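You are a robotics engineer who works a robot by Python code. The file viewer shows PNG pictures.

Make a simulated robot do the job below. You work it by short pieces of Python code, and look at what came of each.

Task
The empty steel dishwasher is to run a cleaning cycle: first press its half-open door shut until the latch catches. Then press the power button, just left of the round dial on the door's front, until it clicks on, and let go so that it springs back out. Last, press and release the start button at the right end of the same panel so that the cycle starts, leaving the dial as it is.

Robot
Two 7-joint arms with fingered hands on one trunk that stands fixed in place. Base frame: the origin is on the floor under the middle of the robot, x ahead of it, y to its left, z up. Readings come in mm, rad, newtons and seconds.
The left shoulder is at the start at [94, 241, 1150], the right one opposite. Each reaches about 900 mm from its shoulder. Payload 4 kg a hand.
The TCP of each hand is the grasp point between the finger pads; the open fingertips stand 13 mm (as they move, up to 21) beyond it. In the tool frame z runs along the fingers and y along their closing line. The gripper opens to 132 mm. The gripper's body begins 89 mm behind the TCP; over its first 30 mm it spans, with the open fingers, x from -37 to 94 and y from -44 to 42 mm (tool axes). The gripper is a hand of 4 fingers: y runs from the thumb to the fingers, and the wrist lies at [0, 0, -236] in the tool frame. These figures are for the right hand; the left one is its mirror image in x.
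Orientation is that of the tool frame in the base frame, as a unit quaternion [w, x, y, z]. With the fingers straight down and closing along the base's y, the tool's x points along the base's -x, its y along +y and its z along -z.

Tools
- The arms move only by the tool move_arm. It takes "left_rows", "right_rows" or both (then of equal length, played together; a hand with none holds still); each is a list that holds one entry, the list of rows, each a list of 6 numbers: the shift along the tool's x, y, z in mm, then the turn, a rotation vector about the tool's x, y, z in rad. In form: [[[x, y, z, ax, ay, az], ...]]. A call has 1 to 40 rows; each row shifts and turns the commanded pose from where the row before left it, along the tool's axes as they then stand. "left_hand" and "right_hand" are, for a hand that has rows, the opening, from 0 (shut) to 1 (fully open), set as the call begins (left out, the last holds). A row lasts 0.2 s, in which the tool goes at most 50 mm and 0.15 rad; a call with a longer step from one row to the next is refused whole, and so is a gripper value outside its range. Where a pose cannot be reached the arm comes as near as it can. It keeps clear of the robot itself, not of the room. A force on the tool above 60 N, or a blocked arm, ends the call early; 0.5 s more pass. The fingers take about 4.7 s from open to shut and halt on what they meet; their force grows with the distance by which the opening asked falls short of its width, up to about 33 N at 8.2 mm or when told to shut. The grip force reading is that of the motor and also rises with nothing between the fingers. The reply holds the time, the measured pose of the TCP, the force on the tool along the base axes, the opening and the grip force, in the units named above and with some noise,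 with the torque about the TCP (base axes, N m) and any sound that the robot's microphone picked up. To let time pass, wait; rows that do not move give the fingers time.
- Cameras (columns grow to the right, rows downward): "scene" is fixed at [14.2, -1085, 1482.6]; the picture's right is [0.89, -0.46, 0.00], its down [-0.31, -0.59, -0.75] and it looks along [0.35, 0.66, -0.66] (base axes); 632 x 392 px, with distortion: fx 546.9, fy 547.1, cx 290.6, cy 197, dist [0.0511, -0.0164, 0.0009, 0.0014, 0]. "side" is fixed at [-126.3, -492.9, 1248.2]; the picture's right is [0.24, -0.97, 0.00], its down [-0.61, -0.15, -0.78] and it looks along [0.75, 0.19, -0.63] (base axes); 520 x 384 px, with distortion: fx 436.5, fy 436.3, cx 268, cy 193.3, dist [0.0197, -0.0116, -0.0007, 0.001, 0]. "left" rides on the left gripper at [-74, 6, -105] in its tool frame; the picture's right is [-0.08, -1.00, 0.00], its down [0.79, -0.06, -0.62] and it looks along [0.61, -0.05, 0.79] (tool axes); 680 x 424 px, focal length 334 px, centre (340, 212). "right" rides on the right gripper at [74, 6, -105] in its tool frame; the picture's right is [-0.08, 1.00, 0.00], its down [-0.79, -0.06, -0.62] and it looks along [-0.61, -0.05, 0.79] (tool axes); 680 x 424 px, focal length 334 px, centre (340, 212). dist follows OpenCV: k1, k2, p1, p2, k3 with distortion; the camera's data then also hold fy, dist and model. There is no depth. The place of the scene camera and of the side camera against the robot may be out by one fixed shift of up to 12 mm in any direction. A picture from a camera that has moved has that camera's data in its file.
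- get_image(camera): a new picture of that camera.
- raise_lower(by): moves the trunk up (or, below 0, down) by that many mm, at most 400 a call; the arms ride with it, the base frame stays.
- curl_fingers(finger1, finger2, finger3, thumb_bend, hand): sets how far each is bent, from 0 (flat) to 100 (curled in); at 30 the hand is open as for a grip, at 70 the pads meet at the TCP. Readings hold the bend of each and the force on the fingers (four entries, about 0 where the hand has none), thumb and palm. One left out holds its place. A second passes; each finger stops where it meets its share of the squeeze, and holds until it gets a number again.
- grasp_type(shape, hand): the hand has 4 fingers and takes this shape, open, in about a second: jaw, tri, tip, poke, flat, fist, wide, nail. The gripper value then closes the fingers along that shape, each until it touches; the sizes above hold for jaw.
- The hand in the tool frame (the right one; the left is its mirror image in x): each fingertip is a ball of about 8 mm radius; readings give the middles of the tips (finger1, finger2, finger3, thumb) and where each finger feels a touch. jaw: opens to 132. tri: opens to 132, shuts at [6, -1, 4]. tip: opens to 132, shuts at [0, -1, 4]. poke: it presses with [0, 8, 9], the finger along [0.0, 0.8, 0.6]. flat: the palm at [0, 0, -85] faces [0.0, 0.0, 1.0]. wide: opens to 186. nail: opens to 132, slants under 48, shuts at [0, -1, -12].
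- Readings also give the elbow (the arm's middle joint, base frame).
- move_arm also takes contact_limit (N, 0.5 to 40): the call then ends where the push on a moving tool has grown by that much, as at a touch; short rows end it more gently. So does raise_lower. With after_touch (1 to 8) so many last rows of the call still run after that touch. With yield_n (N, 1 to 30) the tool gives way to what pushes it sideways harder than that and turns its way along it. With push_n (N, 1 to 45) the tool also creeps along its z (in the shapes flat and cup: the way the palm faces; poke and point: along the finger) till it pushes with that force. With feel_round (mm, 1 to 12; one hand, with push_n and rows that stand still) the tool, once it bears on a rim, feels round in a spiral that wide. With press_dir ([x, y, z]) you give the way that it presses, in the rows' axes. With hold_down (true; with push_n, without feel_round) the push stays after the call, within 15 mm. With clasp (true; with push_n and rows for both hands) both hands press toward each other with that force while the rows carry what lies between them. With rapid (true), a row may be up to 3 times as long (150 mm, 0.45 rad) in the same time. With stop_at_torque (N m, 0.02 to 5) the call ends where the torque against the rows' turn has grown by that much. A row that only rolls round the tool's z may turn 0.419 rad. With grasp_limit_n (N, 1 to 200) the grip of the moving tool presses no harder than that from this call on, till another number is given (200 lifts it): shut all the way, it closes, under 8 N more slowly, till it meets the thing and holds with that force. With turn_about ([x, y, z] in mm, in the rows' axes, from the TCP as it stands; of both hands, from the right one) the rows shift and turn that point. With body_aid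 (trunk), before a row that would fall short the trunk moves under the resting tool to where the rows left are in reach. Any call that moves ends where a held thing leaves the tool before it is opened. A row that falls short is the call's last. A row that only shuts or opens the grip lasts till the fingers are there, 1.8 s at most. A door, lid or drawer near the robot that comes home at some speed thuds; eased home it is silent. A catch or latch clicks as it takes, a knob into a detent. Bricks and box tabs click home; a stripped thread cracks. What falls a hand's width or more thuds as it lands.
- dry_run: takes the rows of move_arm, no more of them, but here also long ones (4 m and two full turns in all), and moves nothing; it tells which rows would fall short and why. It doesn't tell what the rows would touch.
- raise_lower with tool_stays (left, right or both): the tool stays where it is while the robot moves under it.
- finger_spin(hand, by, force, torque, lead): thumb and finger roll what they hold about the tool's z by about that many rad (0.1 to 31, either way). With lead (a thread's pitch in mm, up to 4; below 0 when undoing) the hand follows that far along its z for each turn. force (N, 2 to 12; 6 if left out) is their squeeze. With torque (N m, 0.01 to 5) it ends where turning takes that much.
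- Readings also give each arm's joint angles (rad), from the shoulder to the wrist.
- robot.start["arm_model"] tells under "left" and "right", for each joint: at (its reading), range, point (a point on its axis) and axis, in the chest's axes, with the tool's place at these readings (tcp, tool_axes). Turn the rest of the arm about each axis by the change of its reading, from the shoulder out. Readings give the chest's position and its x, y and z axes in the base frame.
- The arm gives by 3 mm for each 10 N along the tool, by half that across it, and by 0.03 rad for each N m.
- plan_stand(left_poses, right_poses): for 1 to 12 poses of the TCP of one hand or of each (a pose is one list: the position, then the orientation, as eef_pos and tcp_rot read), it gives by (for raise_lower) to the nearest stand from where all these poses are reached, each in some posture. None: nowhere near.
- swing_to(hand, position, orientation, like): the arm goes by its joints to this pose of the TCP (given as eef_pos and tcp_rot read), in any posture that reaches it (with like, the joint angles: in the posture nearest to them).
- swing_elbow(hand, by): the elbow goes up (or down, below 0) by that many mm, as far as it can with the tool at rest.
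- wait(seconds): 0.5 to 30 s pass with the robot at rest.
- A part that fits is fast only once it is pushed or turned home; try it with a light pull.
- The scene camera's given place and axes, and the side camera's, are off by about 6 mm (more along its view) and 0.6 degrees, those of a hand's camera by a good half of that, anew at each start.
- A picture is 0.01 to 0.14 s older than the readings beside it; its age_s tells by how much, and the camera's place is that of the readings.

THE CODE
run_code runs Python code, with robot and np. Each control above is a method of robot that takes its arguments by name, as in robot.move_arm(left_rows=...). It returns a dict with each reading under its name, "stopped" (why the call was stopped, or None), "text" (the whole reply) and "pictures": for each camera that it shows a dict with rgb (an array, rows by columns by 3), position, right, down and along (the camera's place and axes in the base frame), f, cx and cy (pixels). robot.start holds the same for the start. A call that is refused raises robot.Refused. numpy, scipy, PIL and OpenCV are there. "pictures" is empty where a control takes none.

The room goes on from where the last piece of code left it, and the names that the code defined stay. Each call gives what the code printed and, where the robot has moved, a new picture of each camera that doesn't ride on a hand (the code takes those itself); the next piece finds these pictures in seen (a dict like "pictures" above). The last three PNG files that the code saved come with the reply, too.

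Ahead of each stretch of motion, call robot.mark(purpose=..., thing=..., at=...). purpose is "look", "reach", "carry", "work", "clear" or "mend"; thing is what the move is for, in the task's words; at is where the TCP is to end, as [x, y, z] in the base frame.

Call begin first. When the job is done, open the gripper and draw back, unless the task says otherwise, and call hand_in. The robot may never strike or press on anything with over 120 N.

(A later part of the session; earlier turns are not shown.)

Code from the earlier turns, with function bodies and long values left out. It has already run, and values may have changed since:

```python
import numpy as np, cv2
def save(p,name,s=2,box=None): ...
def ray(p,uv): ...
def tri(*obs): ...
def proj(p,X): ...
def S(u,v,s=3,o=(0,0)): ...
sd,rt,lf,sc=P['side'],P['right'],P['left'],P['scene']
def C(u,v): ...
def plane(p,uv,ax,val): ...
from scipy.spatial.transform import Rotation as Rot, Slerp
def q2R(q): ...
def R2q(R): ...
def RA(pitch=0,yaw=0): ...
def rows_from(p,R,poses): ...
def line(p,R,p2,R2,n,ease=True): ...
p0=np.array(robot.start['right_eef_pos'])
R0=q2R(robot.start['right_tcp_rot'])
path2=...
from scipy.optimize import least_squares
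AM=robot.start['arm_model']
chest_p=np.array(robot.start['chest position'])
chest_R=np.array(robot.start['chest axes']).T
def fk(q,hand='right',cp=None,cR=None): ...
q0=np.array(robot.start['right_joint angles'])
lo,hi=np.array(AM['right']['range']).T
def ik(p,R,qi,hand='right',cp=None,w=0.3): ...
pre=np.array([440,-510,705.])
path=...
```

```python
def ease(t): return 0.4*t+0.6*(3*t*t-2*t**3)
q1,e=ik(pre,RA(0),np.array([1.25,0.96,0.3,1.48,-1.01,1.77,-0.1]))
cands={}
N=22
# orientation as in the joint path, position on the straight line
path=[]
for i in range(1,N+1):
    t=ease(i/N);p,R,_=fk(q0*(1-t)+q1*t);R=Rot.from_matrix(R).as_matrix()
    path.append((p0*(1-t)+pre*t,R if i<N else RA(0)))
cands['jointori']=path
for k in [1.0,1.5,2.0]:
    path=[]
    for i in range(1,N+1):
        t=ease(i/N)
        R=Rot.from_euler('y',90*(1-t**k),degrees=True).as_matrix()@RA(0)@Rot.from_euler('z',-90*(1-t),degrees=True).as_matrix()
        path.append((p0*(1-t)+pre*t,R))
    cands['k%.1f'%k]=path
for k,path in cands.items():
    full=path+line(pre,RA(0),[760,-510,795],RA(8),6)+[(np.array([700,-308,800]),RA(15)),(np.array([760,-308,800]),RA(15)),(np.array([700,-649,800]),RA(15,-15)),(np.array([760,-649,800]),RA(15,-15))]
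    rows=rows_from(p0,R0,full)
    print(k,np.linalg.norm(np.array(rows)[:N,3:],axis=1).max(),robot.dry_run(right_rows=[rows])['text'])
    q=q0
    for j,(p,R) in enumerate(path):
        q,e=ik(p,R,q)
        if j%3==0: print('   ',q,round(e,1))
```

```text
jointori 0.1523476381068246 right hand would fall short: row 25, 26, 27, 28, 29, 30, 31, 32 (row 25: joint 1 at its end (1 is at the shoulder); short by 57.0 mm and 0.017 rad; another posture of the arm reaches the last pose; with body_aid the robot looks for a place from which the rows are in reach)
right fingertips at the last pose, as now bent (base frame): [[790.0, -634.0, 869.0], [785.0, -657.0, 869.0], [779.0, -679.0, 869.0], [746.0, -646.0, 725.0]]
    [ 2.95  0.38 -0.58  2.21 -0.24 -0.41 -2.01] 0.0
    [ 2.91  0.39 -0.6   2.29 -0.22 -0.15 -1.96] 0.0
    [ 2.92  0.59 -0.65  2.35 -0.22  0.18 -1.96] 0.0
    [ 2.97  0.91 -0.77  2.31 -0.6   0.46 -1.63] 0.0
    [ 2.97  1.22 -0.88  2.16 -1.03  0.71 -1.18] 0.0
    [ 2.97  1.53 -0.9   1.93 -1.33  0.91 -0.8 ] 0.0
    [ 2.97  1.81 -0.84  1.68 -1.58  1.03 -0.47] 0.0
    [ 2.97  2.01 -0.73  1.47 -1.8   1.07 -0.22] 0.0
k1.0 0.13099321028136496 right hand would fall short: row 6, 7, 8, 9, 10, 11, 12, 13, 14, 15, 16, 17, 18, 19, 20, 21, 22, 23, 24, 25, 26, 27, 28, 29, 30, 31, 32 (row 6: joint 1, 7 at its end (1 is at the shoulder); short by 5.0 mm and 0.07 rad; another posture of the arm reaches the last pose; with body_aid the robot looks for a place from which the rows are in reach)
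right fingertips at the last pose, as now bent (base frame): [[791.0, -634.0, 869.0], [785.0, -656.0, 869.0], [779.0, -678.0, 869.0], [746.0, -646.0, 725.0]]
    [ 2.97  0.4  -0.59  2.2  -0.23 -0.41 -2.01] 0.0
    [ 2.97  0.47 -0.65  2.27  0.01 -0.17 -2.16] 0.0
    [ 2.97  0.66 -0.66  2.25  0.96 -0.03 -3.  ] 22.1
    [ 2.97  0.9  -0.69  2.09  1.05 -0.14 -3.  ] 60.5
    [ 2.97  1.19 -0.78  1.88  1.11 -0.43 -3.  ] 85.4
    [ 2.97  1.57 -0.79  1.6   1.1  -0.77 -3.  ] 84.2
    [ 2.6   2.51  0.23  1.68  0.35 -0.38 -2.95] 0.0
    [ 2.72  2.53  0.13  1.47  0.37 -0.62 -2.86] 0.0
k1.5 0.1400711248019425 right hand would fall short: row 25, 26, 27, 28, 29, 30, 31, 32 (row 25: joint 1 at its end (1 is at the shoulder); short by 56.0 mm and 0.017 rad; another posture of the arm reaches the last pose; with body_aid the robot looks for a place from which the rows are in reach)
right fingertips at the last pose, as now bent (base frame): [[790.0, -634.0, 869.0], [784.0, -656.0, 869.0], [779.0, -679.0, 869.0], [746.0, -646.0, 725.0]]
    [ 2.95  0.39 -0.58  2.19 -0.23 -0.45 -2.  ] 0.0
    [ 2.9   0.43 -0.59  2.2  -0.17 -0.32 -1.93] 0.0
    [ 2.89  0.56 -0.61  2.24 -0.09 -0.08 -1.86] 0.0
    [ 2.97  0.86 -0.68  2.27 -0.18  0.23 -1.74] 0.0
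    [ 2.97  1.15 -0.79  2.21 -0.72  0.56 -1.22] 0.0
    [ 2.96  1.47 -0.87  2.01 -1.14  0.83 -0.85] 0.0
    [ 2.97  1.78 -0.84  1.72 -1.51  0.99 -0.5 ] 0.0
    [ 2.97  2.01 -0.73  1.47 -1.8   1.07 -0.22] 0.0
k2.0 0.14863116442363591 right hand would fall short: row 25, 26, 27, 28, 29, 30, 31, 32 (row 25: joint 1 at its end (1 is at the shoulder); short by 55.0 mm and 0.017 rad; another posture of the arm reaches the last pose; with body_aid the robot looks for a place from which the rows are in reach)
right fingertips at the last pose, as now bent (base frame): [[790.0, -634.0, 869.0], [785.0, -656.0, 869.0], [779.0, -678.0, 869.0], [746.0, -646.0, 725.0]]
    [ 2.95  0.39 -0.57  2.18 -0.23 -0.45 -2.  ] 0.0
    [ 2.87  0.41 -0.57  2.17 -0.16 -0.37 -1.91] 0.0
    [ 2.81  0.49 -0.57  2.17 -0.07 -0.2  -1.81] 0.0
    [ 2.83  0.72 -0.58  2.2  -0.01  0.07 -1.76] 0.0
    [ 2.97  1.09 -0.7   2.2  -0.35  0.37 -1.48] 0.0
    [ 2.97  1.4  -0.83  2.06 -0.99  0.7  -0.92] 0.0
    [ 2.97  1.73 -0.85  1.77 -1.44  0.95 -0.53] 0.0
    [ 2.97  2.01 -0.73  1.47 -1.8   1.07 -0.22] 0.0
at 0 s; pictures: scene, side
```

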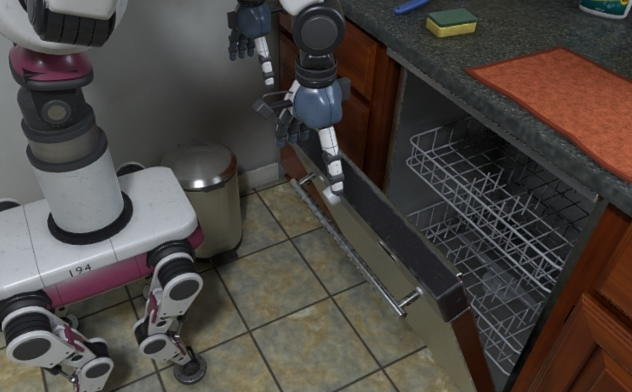

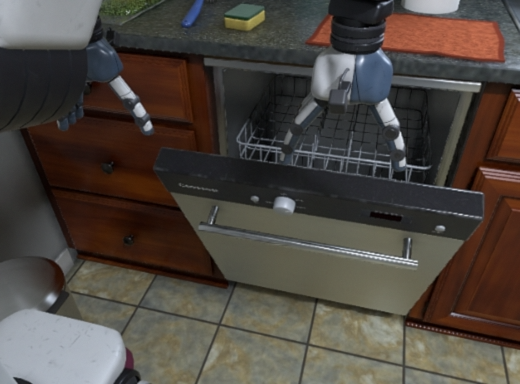

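```python
def mkpath(pre,pitch,yaw,k,ky=1.0,by=0,N=22):
    path=[]
    for i in range(1,N+1):
        t=ease(i/N)
        R=Rot.from_euler('z',yaw*t**0.5,degrees=True).as_matrix()@Rot.from_euler('y',pitch+(90-pitch)*(1-t**k),degrees=True).as_matrix()@RA(0)@Rot.from_euler('z',(-90+yaw*t**0.5)*(1-t),degrees=True).as_matrix()
        p=p0*(1-t)+pre*t;p[1]=p0[1]+(pre[1]-p0[1])*t**ky+by*np.sin(np.pi*t)
        path.append((p,R))
    return path
import itertools,time
t0=time.time()
for y,yaw,k,by in itertools.product([-470,-510],[0,-15,-25],[1.0,1.5],[0,40]):
    pre=np.array([440,y,705.]);path=mkpath(pre,0,yaw,k,2,by)
    full=path+line(pre,RA(0,yaw),[760,y,795],RA(8,yaw/2),6)+[(np.array([700,-308,800]),RA(15)),(np.array([760,-308,800]),RA(15)),(np.array([700,-649,800]),RA(15,-15)),(np.array([760,-649,800]),RA(15,-15))]
    rows=rows_from(p0,R0,full)
    q=q0
    for p,R in path: q,e=ik(p,R,q)
    print(y,yaw,k,by,q,robot.dry_run(right_rows=[rows])['text'].split('\n')[0][:140])
print(time.time()-t0)
```

```text
-470 0 1.0 0 [ 2.97  2.04 -0.75  1.56 -1.75  1.07 -0.35] right hand would fall short: row 6, 7, 8, 9, 10, 11, 12, 13, 14, 15, 16, 17, 18, 19, 20, 21, 22, 23, 24, 25, 26, 27 (row 6: joint 1, 7 at it
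-470 0 1.0 40 [ 2.97  2.04 -0.75  1.56 -1.75  1.07 -0.35] right hand would fall short: row 25, 26, 27, 28, 29, 30, 31, 32 (row 25: joint 1 at its end (1 is at the shoulder); short by 51.0 mm and 0.0
-470 0 1.5 0 [ 2.97  2.04 -0.75  1.56 -1.75  1.07 -0.35] right hand would fall short: row 25, 26, 27, 28, 29, 30, 31, 32 (row 25: joint 1 at its end (1 is at the shoulder); short by 52.0 mm and 0.0
-470 0 1.5 40 [ 2.97  2.04 -0.75  1.56 -1.75  1.07 -0.35] right hand would fall short: row 25, 26, 27, 28, 29, 30, 31, 32 (row 25: joint 1 at its end (1 is at the shoulder); short by 52.0 mm and 0.0
-470 -15 1.0 0 [ 2.97  2.14 -0.72  1.66 -1.48  1.15 -0.65] right hand would fall short: row 25, 26, 27, 28, 29, 30, 31, 32 (row 25: joint 1, 2 at its end (1 is at the shoulder); short by 56.0 mm and 
-470 -15 1.0 40 [ 2.94  2.15 -0.68  1.66 -1.5   1.13 -0.65] right hand would fall short: row 25, 26, 27, 28, 29, 30, 31, 32 (row 25: joint 1, 2 at its end (1 is at the shoulder); short by 56.0 mm and 
-470 -15 1.5 0 [ 2.97  2.14 -0.72  1.66 -1.48  1.15 -0.65] right hand would fall short: row 25, 26, 27, 28, 29, 30, 31, 32 (row 25: joint 1, 2 at its end (1 is at the shoulder); short by 56.0 mm and 
-470 -15 1.5 40 [ 2.87  2.21 -0.54  1.66 -1.57  1.05 -0.65] right hand would fall short: row 25, 26, 27, 28, 29, 30, 31, 32 (row 25: joint 1, 2 at its end (1 is at the shoulder); short by 55.0 mm and 
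-470 -25 1.0 0 [ 2.97  2.24 -0.66  1.7  -1.37  1.22 -0.82] right hand would fall short: row 24, 25, 26, 27, 28, 29, 30, 31, 32 (row 24: joint 1, 2 at its end (1 is at the shoulder); short by 5.0 mm a
-470 -25 1.0 40 [ 1.21  0.77  0.43  1.7  -0.47  2.01 -0.25] right hand would fall short: row 9, 10 (row 9: joint 4 at its end (1 is at the shoulder); short by 4.0 mm and 0.052 rad; another posture of 
-470 -25 1.5 0 [ 2.92  2.28 -0.58  1.7  -1.41  1.17 -0.83] right hand would fall short: row 24, 25, 26, 27, 28, 29, 30, 31, 32 (row 24: joint 1, 2 at its end (1 is at the shoulder); short by 6.0 mm a
-470 -25 1.5 40 [ 1.13  0.88  0.61  1.7  -0.62  1.94 -0.37] every row is in reach
-510 0 1.0 0 [ 2.97  2.01 -0.73  1.47 -1.8   1.07 -0.22] right hand would fall short: row 6, 7, 8, 9, 10, 11, 12, 13, 14, 15, 16, 17, 18, 19, 20, 21, 22, 23, 24, 25, 26, 27, 29, 30, 31, 32 (row 6: 
-510 0 1.0 40 [ 2.97  2.01 -0.73  1.47 -1.8   1.07 -0.22] right hand would fall short: row 6 (row 6: joint 1 at its end (1 is at the shoulder); short by 11.0 mm and 0.105 rad; another posture of the
-510 0 1.5 0 [ 2.97  2.01 -0.73  1.47 -1.8   1.07 -0.22] right hand would fall short: row 25, 26, 27, 28, 29, 30, 31, 32 (row 25: joint 1 at its end (1 is at the shoulder); short by 56.0 mm and 0.0
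-510 0 1.5 40 [ 2.97  2.01 -0.73  1.47 -1.8   1.07 -0.22] right hand would fall short: row 25, 26, 27, 28, 29, 30, 31, 32 (row 25: joint 1 at its end (1 is at the shoulder); short by 56.0 mm and 0.0
-510 -15 1.0 0 [ 2.97  2.08 -0.72  1.59 -1.49  1.15 -0.53] right hand would fall short: row 25, 26, 27, 28, 29, 30, 31, 32 (row 25: joint 1 at its end (1 is at the shoulder); short by 57.0 mm and 0.0
-510 -15 1.0 40 [ 2.97  2.08 -0.72  1.59 -1.49  1.15 -0.53] right hand would fall short: row 25, 26, 27, 28, 29, 30, 31, 32 (row 25: joint 1 at its end (1 is at the shoulder); short by 57.0 mm and 0.0
-510 -15 1.5 0 [ 2.97  2.08 -0.72  1.59 -1.49  1.15 -0.53] right hand would fall short: row 25, 26, 27, 28, 29, 30, 31, 32 (row 25: joint 1 at its end (1 is at the shoulder); short by 57.0 mm and 0.0
-510 -15 1.5 40 [ 2.91  2.12 -0.62  1.59 -1.53  1.1  -0.54] right hand would fall short: row 25, 26, 27, 28, 29, 30, 31, 32 (row 25: joint 1 at its end (1 is at the shoulder); short by 57.0 mm and 0.0
-510 -25 1.0 0 [ 2.97  2.17 -0.66  1.64 -1.35  1.2  -0.72] right hand would fall short: row 25, 26, 27, 28, 29, 30, 31, 32 (row 25: joint 1, 2 at its end (1 is at the shoulder); short by 68.0 mm and 
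-510 -25 1.0 40 [ 1.15  0.93  0.56  1.65 -0.63  1.88 -0.29] right hand would fall short: row 25, 26, 27, 28, 29, 30, 31, 32 (row 25: joint 1, 2 at its end (1 is at the shoulder); short by 68.0 mm and 
-510 -25 1.5 0 [ 2.95  2.18 -0.64  1.64 -1.36  1.19 -0.72] right hand would fall short: row 25, 26, 27, 28, 29, 30, 31, 32 (row 25: joint 1, 2 at its end (1 is at the shoulder); short by 70.0 mm and 
-510 -25 1.5 40 [ 2.85  2.29 -0.43  1.64 -1.47  1.06 -0.74] every row is in reach
27.336567401885986
at 0 s; pictures: scene, side
```

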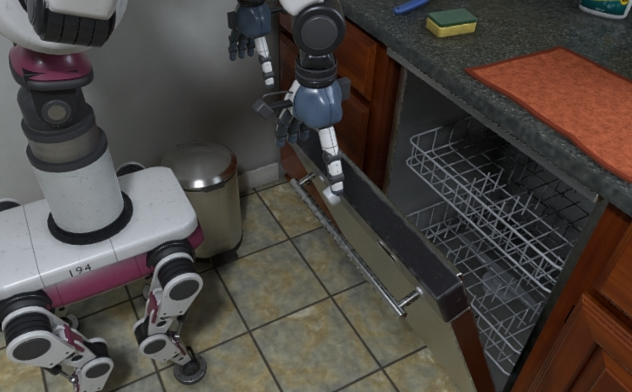

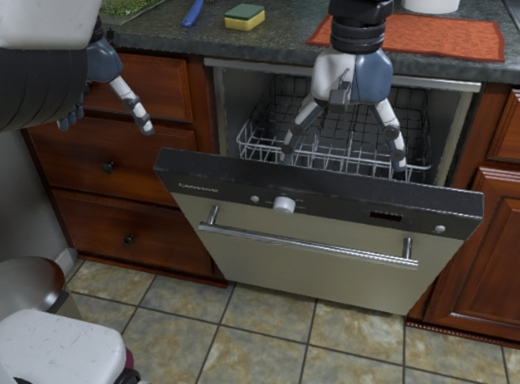

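```python
th=np.radians(24)
u_d=np.array([-np.sin(th),0,np.cos(th)]);n_d=np.array([np.cos(th),0,np.sin(th)]);top=np.array([478,0,765.])
box=np.array(list(itertools.product([-40,40],[-46,46],[-138,-60,4]))+[(94,6,-105),(94,6,-89)],float)
def clear(p,R):
    X=p+box@R.T;a=(X-top)@u_d;b=(X-top)@n_d
    da=np.maximum(a,0);db=np.maximum(np.maximum(-b,b-50),0)
    d=np.hypot(da,db).min()
    dh=np.hypot(X[:,0]-483,X[:,2]-631).min()-9
    dd=np.linalg.norm(X-[474,-371,725],axis=1).min()-25
    return min(d,dh,dd)
res=[]
for x,z,pitch,yaw in itertools.product([340,380,410],[720,780,840],[0,15,35],[0]):
  for y in [-480,-520]:
    for qi in [[0.3,1.2,1.8,1.6,-1.6,1.2,-0.2],[0.9,1.1,0.85,1.6,-1.3,1.52,-0.2],[1.6,1.1,0.2,1.8,-1.1,1.4,-0.2],[2.1,1.1,-0.2,1.8,-1.1,1.3,-0.2]]:
        pt=np.array([x,y,z],float);q1,e=ik(pt,RA(pitch,yaw),np.array(qi))
        if e>1 or q1[0]>2.2 or q1[1]>1.35 or q1[5]>1.85: continue
        tr=[fk(q0*(1-t)+q1*t) for t in np.linspace(0,1,12)]
        c=min(clear(p,R) for p,R,_ in tr);ps=np.array([p for p,_,_ in tr])
        L=np.linalg.norm(np.diff(ps,axis=0),axis=1).sum()+np.linalg.norm(pt-[450,-510,705])
        res.append((round(L),round(c),x,y,z,pitch,q1))
for r in sorted([r for r in res if r[1]>20],key=lambda r:r[0])[:25]: print(r)
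```

```text
(288, 34, 410, -480, 780, 35, array([ 2.15,  0.79, -0.53,  2.19, -0.88,  1.34, -0.13]))
(294, 31, 410, -520, 780, 35, array([ 2.15,  0.79, -0.6 ,  2.09, -0.95,  1.33, -0.01]))
(296, 32, 410, -480, 780, 35, array([ 2.07,  0.69, -0.54,  2.19, -0.84,  1.43, -0.05]))
(303, 29, 410, -520, 780, 35, array([ 2.06,  0.69, -0.62,  2.09, -0.9 ,  1.43,  0.07]))
(316, 46, 380, -480, 780, 35, array([ 2.1 ,  0.8 , -0.57,  2.22, -0.92,  1.43, -0.14]))
(322, 46, 380, -520, 780, 35, array([ 2.1 ,  0.8 , -0.65,  2.12, -0.98,  1.42, -0.02]))
(348, 75, 380, -480, 840, 35, array([ 2.11,  0.53, -0.78,  2.36, -0.9 ,  1.63,  0.07]))
(355, 73, 380, -520, 840, 35, array([ 2.09,  0.55, -0.85,  2.24, -0.95,  1.63,  0.18]))
(359, 52, 340, -480, 780, 35, array([ 2.17,  0.96, -0.65,  2.26, -1.04,  1.41, -0.25]))
(365, 40, 410, -480, 840, 15, array([ 2.12,  0.91, -0.53,  2.19, -1.03,  1.7 , -0.21]))
(366, 55, 340, -520, 780, 35, array([ 2.19,  0.95, -0.72,  2.15, -1.09,  1.4 , -0.12]))
(366, 40, 410, -520, 840, 15, array([ 2.13,  0.9 , -0.6 ,  2.09, -1.04,  1.69, -0.09]))
(369, 48, 340, -480, 780, 35, array([ 2.03,  0.83, -0.62,  2.26, -0.98,  1.56, -0.16]))
(376, 51, 340, -520, 780, 35, array([ 2.03,  0.83, -0.69,  2.15, -1.02,  1.55, -0.04]))
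(383, 85, 340, -480, 840, 35, array([ 2.15,  0.67, -0.83,  2.39, -1.02,  1.64, -0.06]))
(390, 88, 340, -520, 840, 35, array([ 2.14,  0.68, -0.9 ,  2.27, -1.06,  1.64,  0.06]))
(392, 44, 380, -480, 840, 15, array([ 2.06,  0.93, -0.57,  2.22, -1.07,  1.79, -0.23]))
(393, 41, 380, -520, 840, 15, array([ 2.07,  0.92, -0.64,  2.11, -1.08,  1.79, -0.1 ]))
(430, 59, 340, -480, 840, 15, array([ 2.15,  1.09, -0.67,  2.23, -1.23,  1.74, -0.33]))
(431, 58, 340, -520, 840, 15, array([ 2.17,  1.06, -0.74,  2.13, -1.23,  1.75, -0.19]))
(433, 21, 340, -520, 780, 15, array([ 2.  ,  1.27, -0.43,  1.97, -1.29,  1.58, -0.26]))
(489, 22, 340, -520, 840, 0, array([ 2.04,  1.31, -0.46,  1.97, -1.4 ,  1.81, -0.28]))
at 0 s; pictures: none, as the robot has not moved
```

```python
pre=np.array([440,-510,705.])
for mid,pit in [([385,-500,790.],35),([385,-500,790.],28)]:
  mid=np.array(mid)
  for qi in [[1.95,0.55,-0.6,2.2,-0.85,1.6,0.1],[2.1,0.8,-0.6,2.2,-0.95,1.43,-0.1]]:
    q1,e=ik(mid,RA(pit),np.array(qi))
    tr=[fk(q0*(1-t)+q1*t) for t in np.linspace(0,1,12)]
    print(q1,'clear',min(clear(p,R) for p,R,_ in tr),[p.round(0).tolist() for p,_,_ in tr][::2])
    q=q1
    pth=line(mid,RA(pit),pre,RA(0),8)
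    print('  clear2',min(clear(p,R) for p,R in pth))
    for j,(p,R) in enumerate(pth+line(pre,RA(0),[760,-510,795],RA(8),12)):
        q,e=ik(p,R,q)
        if j%4==3: print('    ',q,round(e,1))
```

```text
[ 1.95  0.58 -0.67  2.19 -0.85  1.62  0.1 ] clear 44.817456023424135 [[372.0, -465.0, 926.0], [396.0, -508.0, 873.0], [413.0, -534.0, 832.0], [420.0, -541.0, 802.0], [416.0, -531.0, 785.0], [398.0, -511.0, 784.0]]
  clear2 36.76955262170047
     [ 1.66  0.75 -0.33  1.9  -0.81  1.81 -0.  ] 0.0
     [ 1.26  0.75  0.03  1.47 -0.72  1.96  0.05] 0.0
     [ 1.48  0.71 -0.02  1.47 -0.69  1.73  0.08] 0.0
     [ 1.66  0.61 -0.03  1.31 -0.63  1.36  0.17] 0.0
     [ 1.67  0.53 -0.    1.04 -0.62  1.06  0.3 ] 0.0
[ 2.14  0.78 -0.64  2.19 -0.95  1.42 -0.06] clear 49.93761582230153 [[372.0, -465.0, 926.0], [394.0, -501.0, 874.0], [410.0, -521.0, 832.0], [417.0, -527.0, 801.0], [413.0, -520.0, 785.0], [397.0, -507.0, 784.0]]
  clear2 36.76955262170047
     [ 1.75  0.99 -0.21  1.9  -1.    1.61 -0.16] 0.0
     [ 1.23  0.88  0.2   1.47 -0.91  1.85 -0.05] 0.0
     [ 1.47  0.86  0.17  1.47 -0.87  1.61 -0.03] 0.0
     [ 1.64  0.76  0.18  1.31 -0.79  1.26  0.05] 0.0
     [ 1.65  0.64  0.21  1.04 -0.76  0.98  0.19] 0.0
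[ 1.89  0.67 -0.6   2.15 -0.86  1.74  0.03] clear 32.77226103132724 [[372.0, -465.0, 926.0], [402.0, -507.0, 869.0], [424.0, -530.0, 824.0], [432.0, -535.0, 792.0], [425.0, -525.0, 777.0], [402.0, -508.0, 780.0]]
  clear2 36.76955262170047
     [ 1.61  0.78 -0.27  1.86 -0.82  1.86 -0.02] 0.0
     [ 1.26  0.76  0.04  1.47 -0.74  1.95  0.05] 0.0
     [ 1.48  0.72 -0.01  1.47 -0.7   1.72  0.07] 0.0
     [ 1.66  0.62 -0.01  1.31 -0.64  1.36  0.16] 0.0
     [ 1.67  0.54  0.01  1.04 -0.63  1.06  0.29] 0.0
[ 2.08  0.88 -0.57  2.15 -0.99  1.52 -0.13] clear 40.1911483531938 [[372.0, -465.0, 926.0], [400.0, -500.0, 869.0], [420.0, -517.0, 823.0], [428.0, -520.0, 791.0], [422.0, -513.0, 776.0], [401.0, -503.0, 780.0]]
  clear2 36.76955262170047
     [ 1.68  1.01 -0.14  1.86 -1.02  1.65 -0.17] 0.0
     [ 1.23  0.89  0.22  1.47 -0.92  1.84 -0.06] 0.0
     [ 1.47  0.87  0.18  1.47 -0.88  1.6  -0.04] 0.0
     [ 1.64  0.77  0.2   1.31 -0.8   1.25  0.04] 0.0
     [ 1.65  0.65  0.23  1.04 -0.77  0.98  0.18] 0.0
at 0 s; pictures: none, as the robot has not moved
```

```python
mid=np.array([385,-500,790.])
robot.mark(purpose='reach',thing='dishwasher door',at=[470,-510,712])
r=robot.grasp_type(shape='fist',hand='right');print(r['text'])
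r=robot.swing_to(hand='right',position=mid.tolist(),orientation=R2q(RA(35)),like=[2.14,0.78,-0.64,2.19,-0.95,1.42,-0.06]);print(r['text'])
h1=robot.get_image(camera='right')['pictures']['right'];save(h1,'right.png',2)
s1=robot.get_image(camera='scene')['pictures']['scene'];save(s1,'scene.png',4,(200,80,500,340))
```

```text
time_s: 1.6
left_eef_pos: [458.2, -47.2, 872.2]
left_tcp_rot: [-0.001, 0.001, 1.0, -0.001]
left_wrist_force: [0.6, -0.1, -0.4]
left_wrist_torque: [0.0, 0.01, 0.01]
left_finger_gap: 131.9
left_grip_force: 0.0
left_shape: jaw
left_bend: [30.0, 30.0, 30.0, 30.0]
left_finger forces: [0.0, 0.0, 0.0, 0.0, 0.0, 0.1]
left_fingertips: [[-22.7, 74.0, 5.5], [0.2, 74.9, 5.2], [23.5, 73.7, 4.6], [-0.3, -76.1, 4.1]]
left_joint angles: [2.063, 0.068, 1.107, 1.768, 1.833, 1.094, -0.012]
left_elbow: [425.4, 240.6, 1246.3]
right_eef_pos: [372.2, -464.8, 928.2]
right_tcp_rot: [0.0, 0.0, 1.0, 0.0]
right_wrist_force: [0.3, 0.1, 0.7]
right_wrist_torque: [0.0, 0.01, 0.03]
right_finger_gap: 0.0
right_grip_force: 0.0
right_shape: fist
right_bend: [100.0, 73.0, 100.0, 39.0]
right_finger forces: [0.0, 0.0, 0.0, 0.1, 0.0, 0.0]
right_fingertips: [[22.8, -38.7, -97.0], [-0.3, -1.8, 5.7], [-22.9, -39.8, -99.7], [-1.0, -11.1, 0.2]]
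right_joint angles: [2.958, 0.386, -0.574, 2.185, -0.244, -0.463, -2.023]
right_elbow: [226.7, -387.4, 1436.3]
trunk travel left (down, up): [-165.0, 186.0]
chest position: [73.6, 0.1, 1153.4]
chest axes: [[0.9854, 0.0, -0.1704], [0.0, 1.0, 0.0], [0.1704, 0.0, 0.9854]]
time_s: 4.4
left_eef_pos: [458.2, -47.3, 872.3]
left_tcp_rot: [-0.001, 0.001, 1.0, -0.001]
left_wrist_force: [0.0, -0.3, 0.0]
left_wrist_torque: [0.04, 0.02, 0.02]
left_finger_gap: 131.9
left_grip_force: 0.1
left_shape: jaw
left_bend: [30.0, 30.0, 30.0, 30.0]
left_finger forces: [0.0, 0.0, 0.1, 0.1, 0.0, 0.1]
left_fingertips: [[-22.7, 74.0, 5.5], [0.2, 74.9, 5.2], [23.5, 73.7, 4.6], [-0.3, -76.1, 4.1]]
left_joint angles: [2.063, 0.068, 1.108, 1.768, 1.833, 1.094, -0.012]
left_elbow: [425.4, 240.6, 1246.3]
right_eef_pos: [384.5, -500.9, 791.0]
right_tcp_rot: [0.325, 0.628, 0.626, 0.327]
right_wrist_force: [-0.2, 0.4, -0.3]
right_wrist_torque: [-0.01, -0.02, 0.0]
right_finger_gap: 0.0
right_grip_force: 0.0
right_shape: fist
right_bend: [100.0, 77.0, 100.0, 61.0]
right_finger forces: [0.0, 0.1, 0.1, 0.1, 0.1, 0.1]
right_fingertips: [[22.8, -38.7, -97.0], [0.1, -11.0, 0.8], [-22.9, -39.8, -99.7], [0.3, -19.1, -3.7]]
right_joint angles: [2.138, 0.771, -0.644, 2.192, -0.953, 1.424, -0.052]
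right_elbow: [317.4, -495.3, 1216.0]
trunk travel left (down, up): [-165.0, 186.0]
chest position: [73.5, 0.1, 1153.4]
chest axes: [[0.9854, 0.0, -0.1704], [0.0, 1.0, -0.0001], [0.1704, 0.0, 0.9854]]
at 4 s; pictures: scene, side, right.png, scene.png
```

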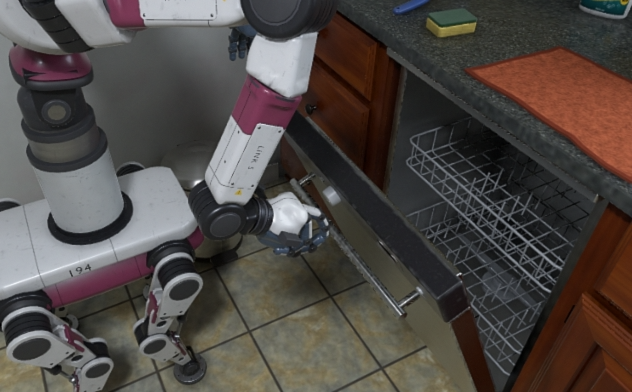

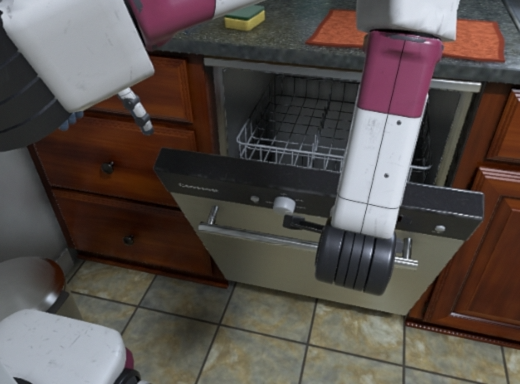

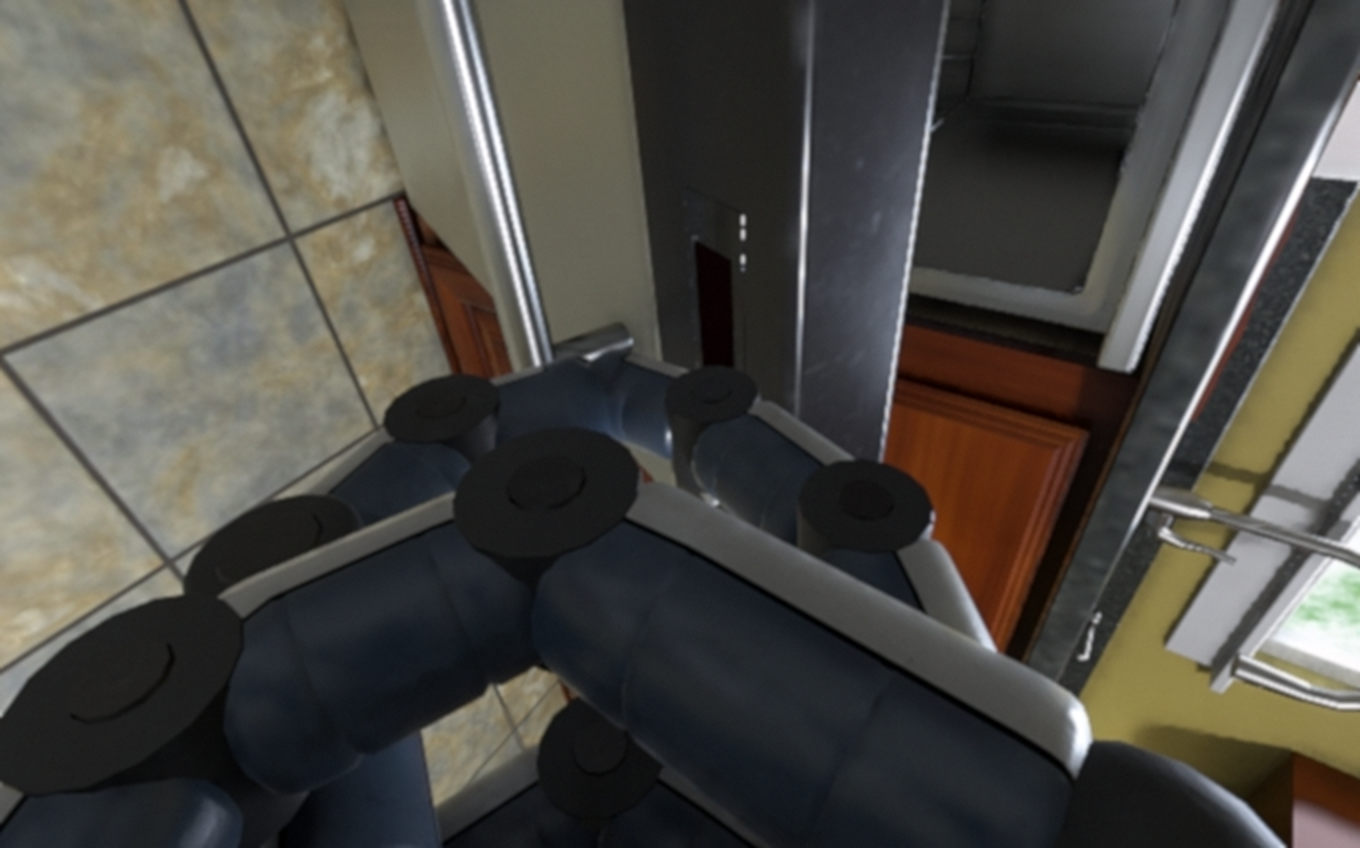

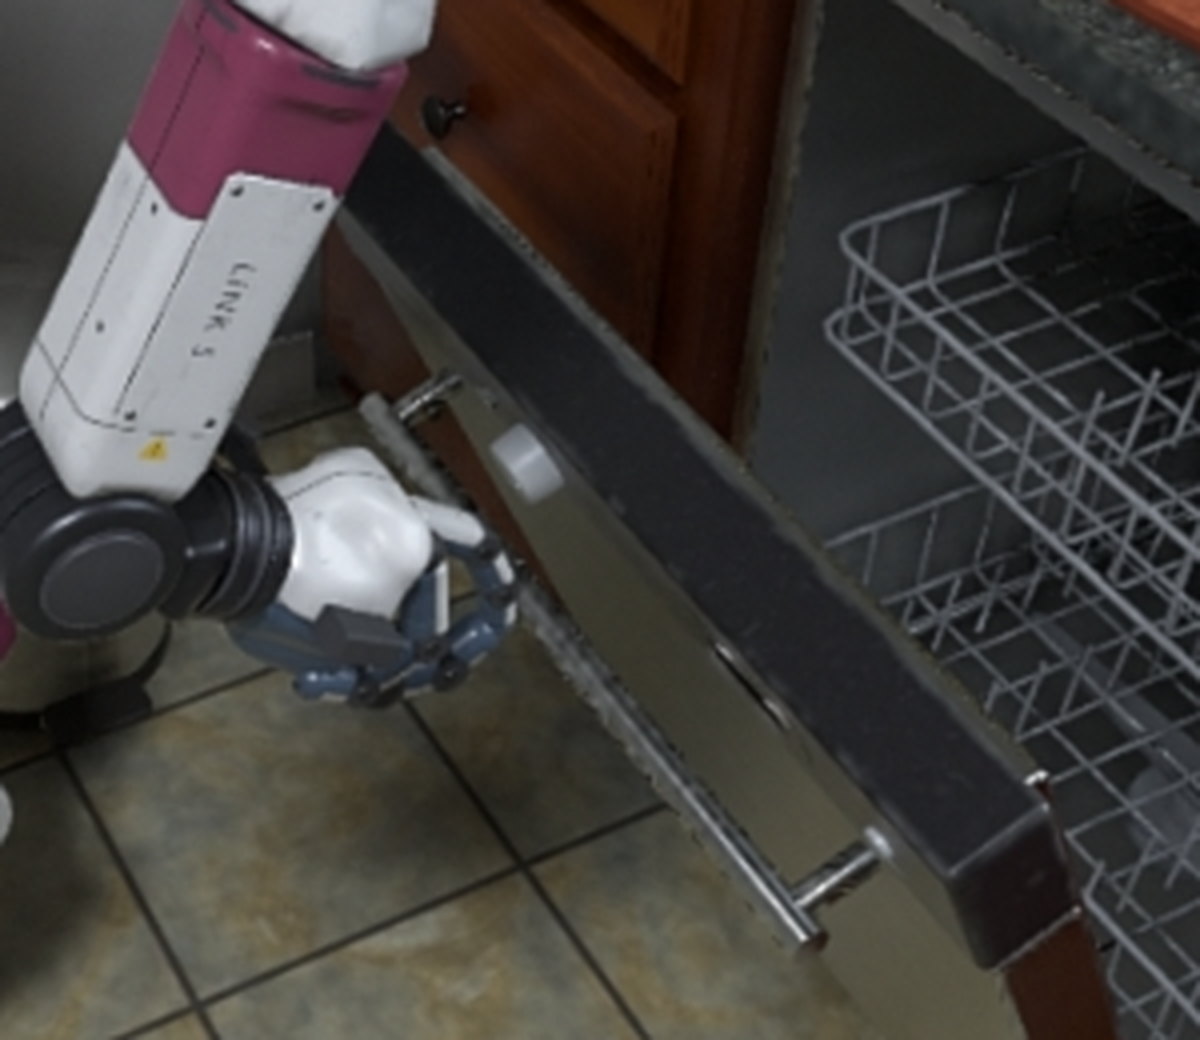

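```python
print('frame TR top',tri((sd,S(1441,251)),(sc,C(1391,700)),(h1,S(1133,371,2))))
print('frame TR low',tri((sd,S(1437,276)),(sc,C(1380,727)),(h1,S(1100,366,2))))
print('cab door TL',tri((sd,S(1437,503)),(sc,C(1335,1095)),(h1,S(1088,433,2))))
# edges along y from two hand pictures: intersect in xz
def xz(*obs):
    A=[];b=[]
    for p,uv in obs:
        o,v=ray(p,uv);n=np.array([-v[2],v[0]]);n/=np.linalg.norm(n);A.append(n);b.append(n@o[[0,2]])
    X=np.linalg.lstsq(np.array(A),np.array(b),rcond=None)[0];return X,np.array(A)@X-b
print('top front',xz((rt,S(600,374,2)),(h1,S(804,200,2)),(lf,S(1100,173,2))))
print('top back',xz((rt,S(500,493,2)),(h1,S(920,200,2))))
print('panel bottom',xz((rt,S(700,337,2)),(h1,S(643,200,2))))
print('handle',xz((rt,S(700,259,2)),(h1,S(488,200,2))))
print('bottom',xz((rt,S(750,289,2)),(h1,S(372,100,2))),xz((rt,S(750,289,2)),(h1,S(372,100,2)),(sd,S(950,893))))
print('counter top edge',xz((h1,S(1290,205,2)),(sd,S(1500,208)),(sc,C(1000,365))))
```

```text
frame TR top (array([ 787. , -705.8,  869.7]), [6.4, 4.1, 2.9])
frame TR low (array([ 788.2, -707.5,  851.8]), [6.8, 6.3, 1.6])
cab door TL (array([ 691.7, -746.8,  791.3]), [60.8, 57.4, 78.7])
top front (array([475.98, 768.33]), array([ 3.17, -2.4 , -1.66]))
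top back (array([526.  , 788.82]), array([0., 0.]))
panel bottom (array([502.35, 689.52]), array([0., 0.]))
handle (array([486.23, 616.43]), array([0., 0.]))
bottom (array([827.1 ,  -7.33]), array([0., 0.])) (array([764.93, 106.89]), array([-3.76,  6.15, -2.42]))
counter top edge (array([776.  , 908.06]), array([-2.94,  7.52, -5.1 ]))
at 4 s; pictures: none, as the robot has not moved
```

```python
H=np.array([812,0,90.]);YP=-485
def door_pose(deg,gap=0,pitch=None):
    a=np.radians(deg);u=np.array([-np.sin(a),0,np.cos(a)]);n=np.array([np.cos(a),0,np.sin(a)])
    if pitch is None: pitch=10*(1-max(deg,0)/24.2)
    R=RA(pitch);c=H+u*702-n*(25+8+gap)+[0,YP,0]
    return c-R@np.array([0,-11,1.]),R
cmd=[mid.copy(),RA(35)]
def brief(r):
    print('\n'.join(l for l in r['text'].split('\n') if not l.startswith('left_') and not l.startswith('chest axes')))
def go(path,**kw):
    rows=rows_from(cmd[0],cmd[1],path)
    r=robot.move_arm(right_rows=[rows],**kw)
    if r['stopped']: cmd[0]=np.array(r['right_eef_pos']);cmd[1]=q2R(r['right_tcp_rot'])
    else: cmd[0],cmd[1]=np.array(path[-1][0],float),path[-1][1]
    print('stopped:',r['stopped']);brief(r);return r
pp,Rp=door_pose(24.2,20);print(pp)
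pa=[]
for i in range(1,9):
    t=ease(i/8);ctrl=np.array([415,-490,725.])
    pa.append(((1-t)**2*mid+2*t*(1-t)*ctrl+t*t*pp,RA(35*(1-t))))
degs=[25.8-(25.8-3.5)*ease(i/22) for i in range(1,23)]
pb=[door_pose(d,0,max(0,10*(1-d/24.2))) for d in degs]
print(pb[-1][0],door_pose(0)[0])
dr=robot.dry_run(right_rows=[rows_from(cmd[0],cmd[1],pa+pb+[door_pose(-1.5)])])['text'];print(dr)
if dr.startswith('every'):
    robot.mark(purpose='reach',thing='dishwasher door',at=pp.tolist())
    r=go(pa)
    h2=robot.get_image(camera='right')['pictures']['right'];save(h2,'right0.png',2)
    if not r['stopped'] and np.linalg.norm(r['right_wrist_force'])<3:
        dr=robot.dry_run(right_rows=[rows_from(cmd[0],cmd[1],pb+[door_pose(-1.5)])])['text'];print(dr)
        if dr.startswith('every'):
            robot.mark(purpose='work',thing='dishwasher door',at=door_pose(0)[0].tolist())
            r=go(pb)
            h3=robot.get_image(camera='right')['pictures']['right'];save(h3,'right.png',2)
            s1=robot.get_image(camera='scene')['pictures']['scene'];save(s1,'scene.png',4,(330,20,632,280))
```

```text
[ 474.89 -485.    719.58]
[ 736.85 -485.    799.7 ] [ 779.93 -485.    803.01]
every row is in reach
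right fingertips at the last pose, as now bent (base frame): [[696.0, -462.0, 782.0], [797.0, -485.0, 792.0], [693.0, -508.0, 781.0], [791.0, -485.0, 785.0]]
stopped: None
time_s: 6.5
right_eef_pos: [475.7, -485.2, 720.7]
right_tcp_rot: [0.501, 0.501, 0.5, 0.499]
right_wrist_force: [0.5, 0.4, 0.5]
right_wrist_torque: [-0.03, -0.02, 0.01]
right_finger_gap: 0.0
right_grip_force: 0.1
right_shape: fist
right_bend: [100.0, 77.0, 100.0, 61.0]
right_finger forces: [0.0, 0.0, 0.0, 0.0, 0.0, 0.1]
right_fingertips: [[22.8, -38.7, -97.0], [0.1, -11.0, 0.8], [-22.9, -39.8, -99.7], [0.3, -19.1, -3.7]]
right_joint angles: [1.337, 0.885, 0.236, 1.55, -0.925, 1.777, -0.134]
right_elbow: [286.9, -499.6, 1035.5]
right joints allow a turn about the tool's z of: [3.142, -3.142]
trunk travel left (down, up): [-165.0, 186.0]
chest position: [73.5, 0.1, 1153.4]
every row is in reach
right fingertips at the last pose, as now bent (base frame): [[696.0, -462.0, 782.0], [797.0, -485.0, 792.0], [693.0, -508.0, 781.0], [791.0, -485.0, 785.0]]
stopped: None
time_s: 11.4
right_eef_pos: [736.8, -486.1, 798.6]
right_tcp_rot: [0.463, 0.535, 0.534, 0.464]
right_wrist_force: [0.5, -0.1, -0.4]
right_wrist_torque: [0.03, -0.01, -0.04]
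right_finger_gap: 0.0
right_grip_force: 0.0
right_shape: fist
right_bend: [100.0, 79.0, 100.0, 44.0]
right_finger forces: [0.1, 0.0, 0.0, 0.0, 0.0, 0.0]
right_fingertips: [[22.8, -38.7, -97.0], [0.3, -11.6, -1.3], [-22.9, -39.8, -99.7], [0.5, -22.4, -3.7]]
right_joint angles: [1.724, 0.693, 0.243, 1.241, -0.747, 1.038, 0.042]
right_elbow: [362.2, -455.3, 1115.9]
right joints allow a turn about the tool's z of: [3.316, -4.887]
trunk travel left (down, up): [-165.0, 186.0]
chest position: [73.5, 0.1, 1153.4]
at 12 s; pictures: scene, side, right0.png, right.png, scene.png
```

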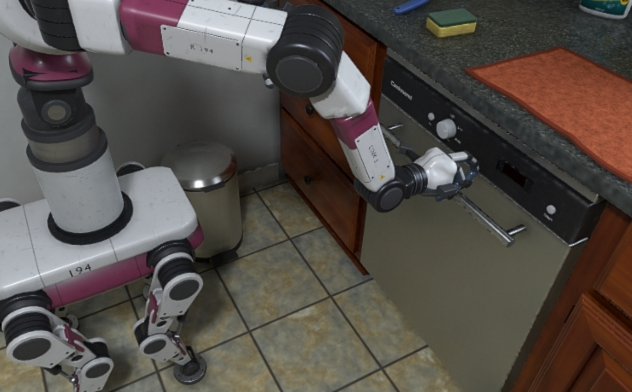

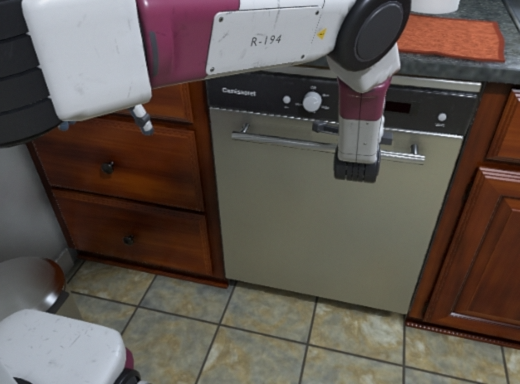

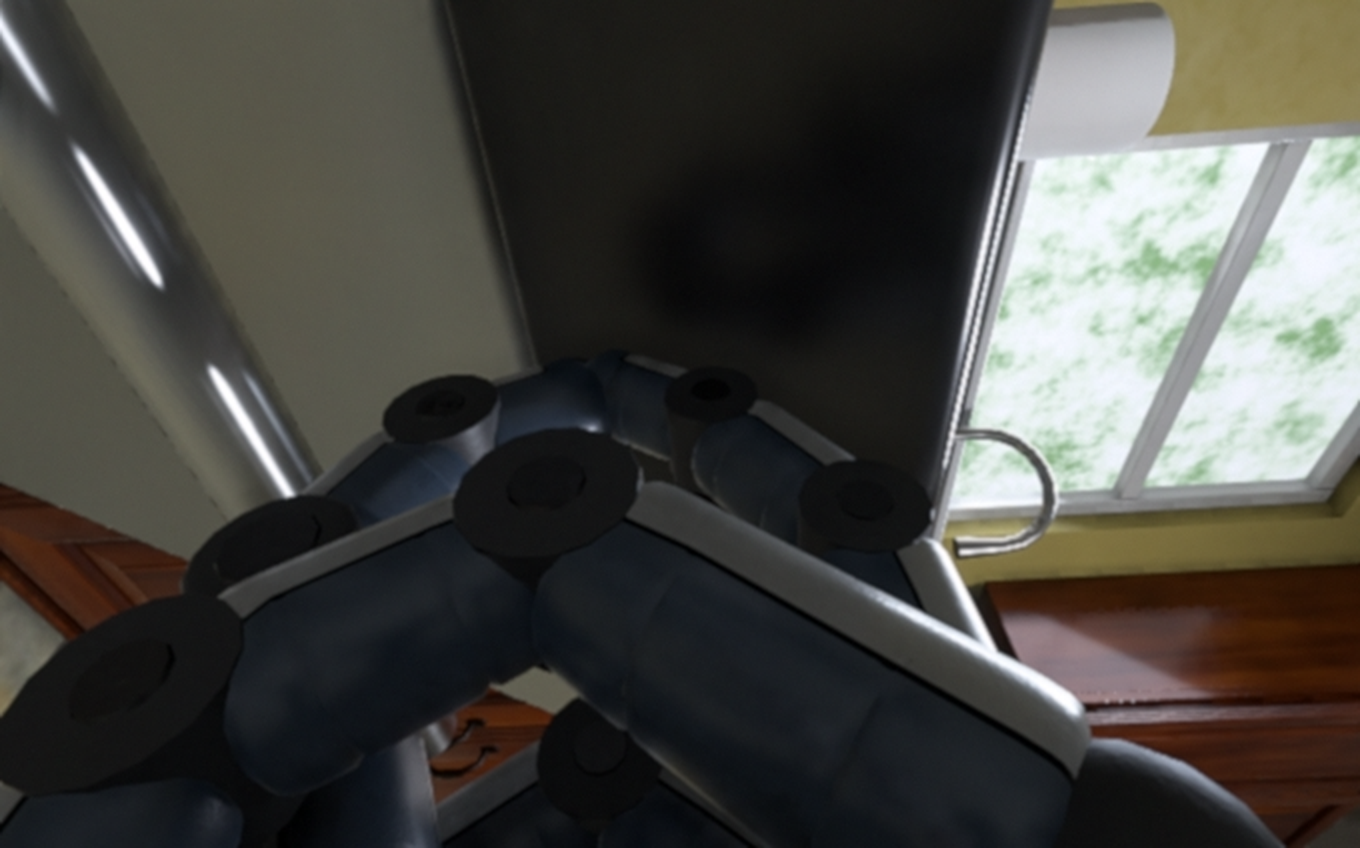

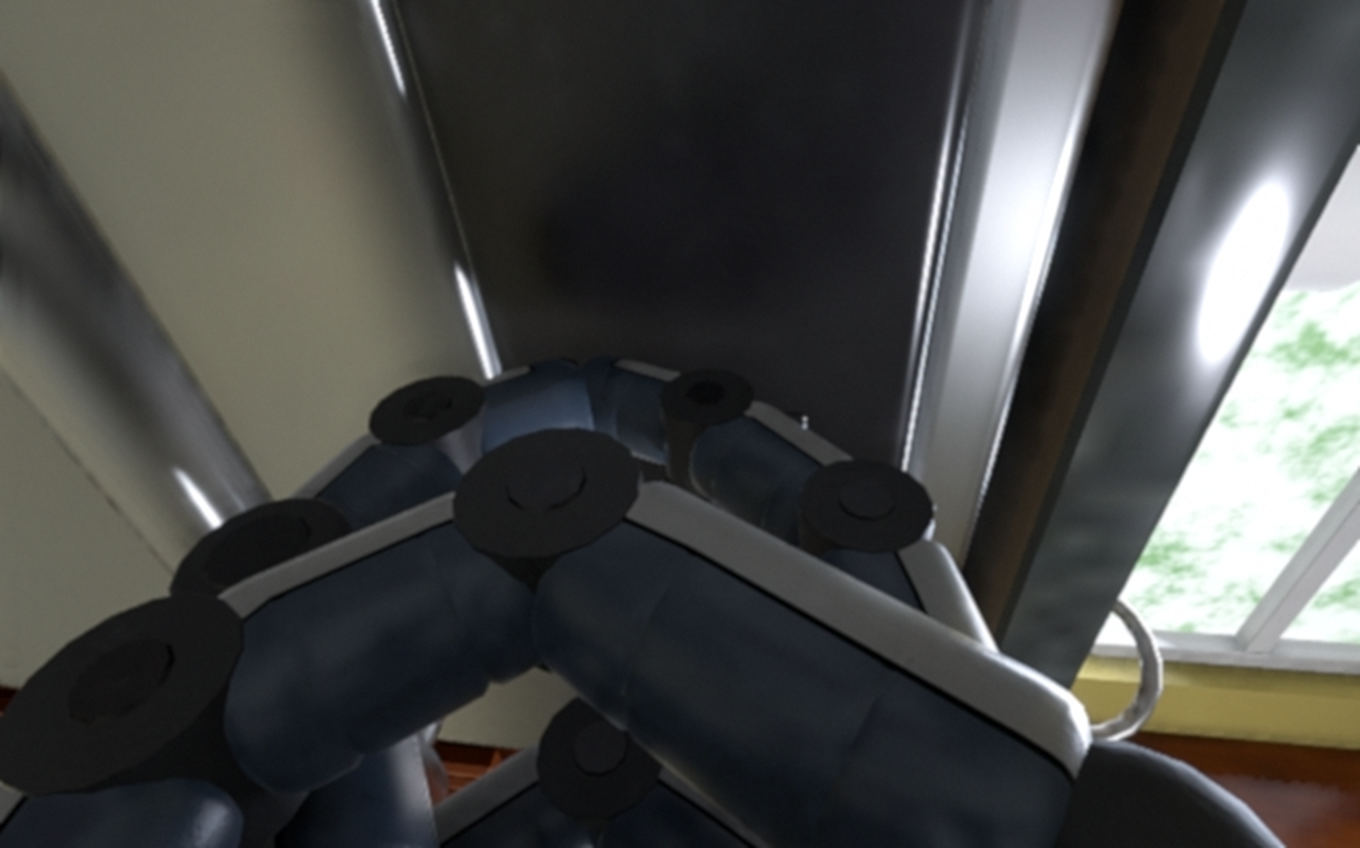

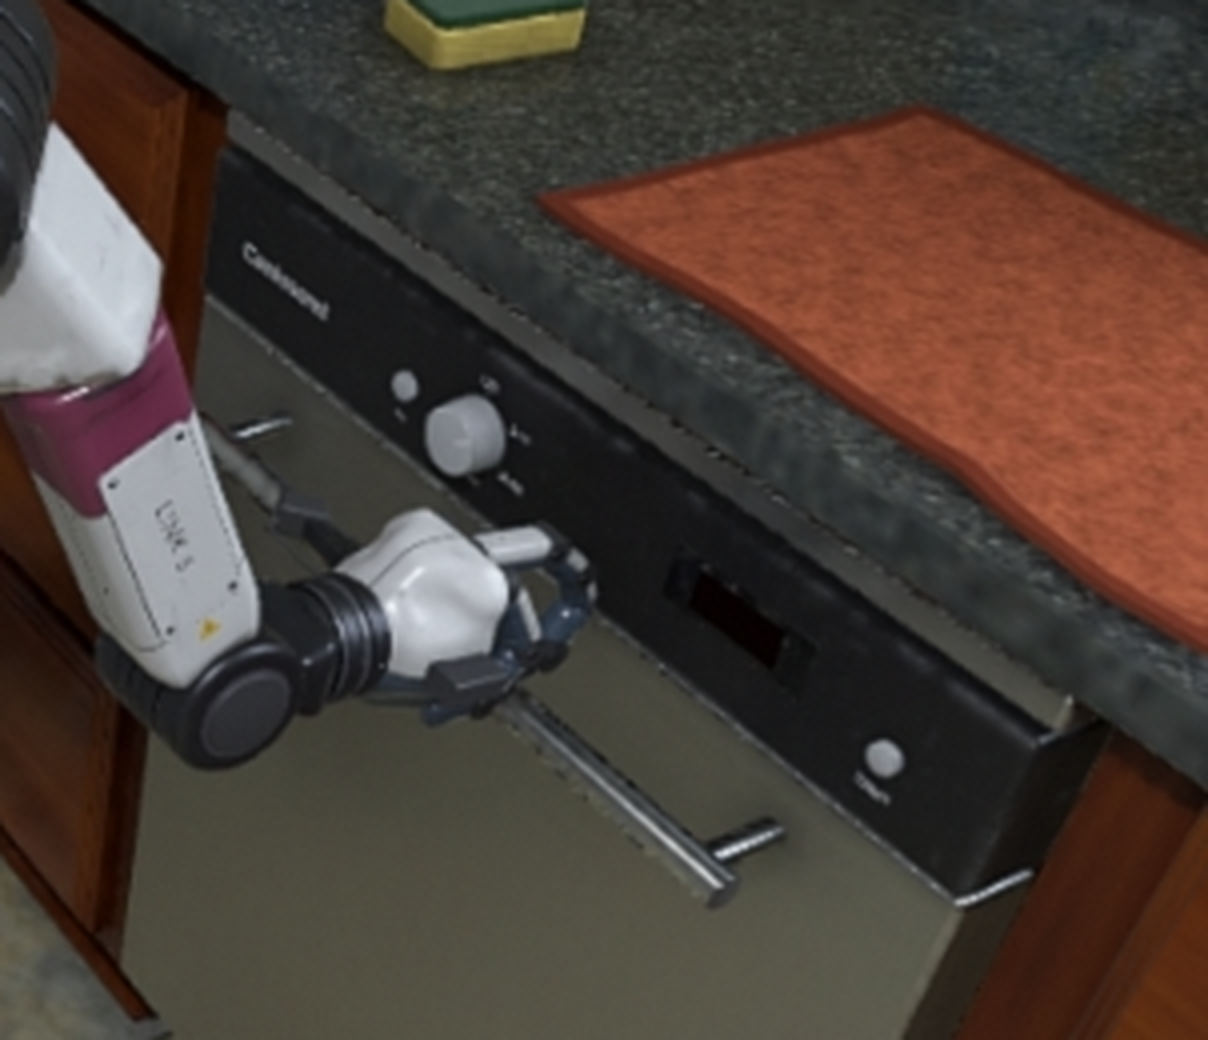

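```python
sA=robot.get_image(camera='side')['pictures']['side'];cA=s1
tgt=np.array([794,-485,803.])
robot.mark(purpose='work',thing='dishwasher door',at=[782,-485,803])
r=go(line(cmd[0],cmd[1],tgt,RA(9),14,False),contact_limit=35)
h4=robot.get_image(camera='right')['pictures']['right'];save(h4,'right.png',2)
s1=robot.get_image(camera='scene')['pictures']['scene'];save(s1,'scene.png',4,(330,20,632,280))
```

```text
stopped: stopped in row 13 (right hand): the force on the tool changed by as much as was asked; the commanded pose now lies on the row's line, as far along as the tool got
time_s: 14.6
right_eef_pos: [766.5, -486.2, 797.1]
right_tcp_rot: [0.451, 0.545, 0.543, 0.454]
right_wrist_force: [-7.1, 0.5, 0.1]
right_wrist_torque: [0.02, 0.09, -0.04]
right_finger_gap: 0.0
right_grip_force: 0.0
right_shape: fist
right_bend: [100.0, 80.0, 100.0, 44.0]
right_finger forces: [0.0, 0.0, 0.0, 0.0, 0.0, 0.0]
right_fingertips: [[22.8, -38.7, -97.0], [0.0, -13.0, -4.9], [-22.9, -39.8, -99.7], [-0.5, -24.4, -3.9]]
right_joint angles: [1.703, 0.639, 0.248, 1.119, -0.74, 0.925, 0.11]
right_elbow: [374.1, -438.1, 1110.7]
right joints allow a turn about the tool's z of: [3.142, -4.712]
trunk travel left (down, up): [-165.0, 186.0]
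chest position: [72.7, -0.4, 1154.3]
stopped in row 13 (right hand): the force on the tool changed by as much as was asked; the commanded pose now lies on the row's line, as far along as the tool got
at 15 s; pictures: scene, side, right.png, scene.png
```

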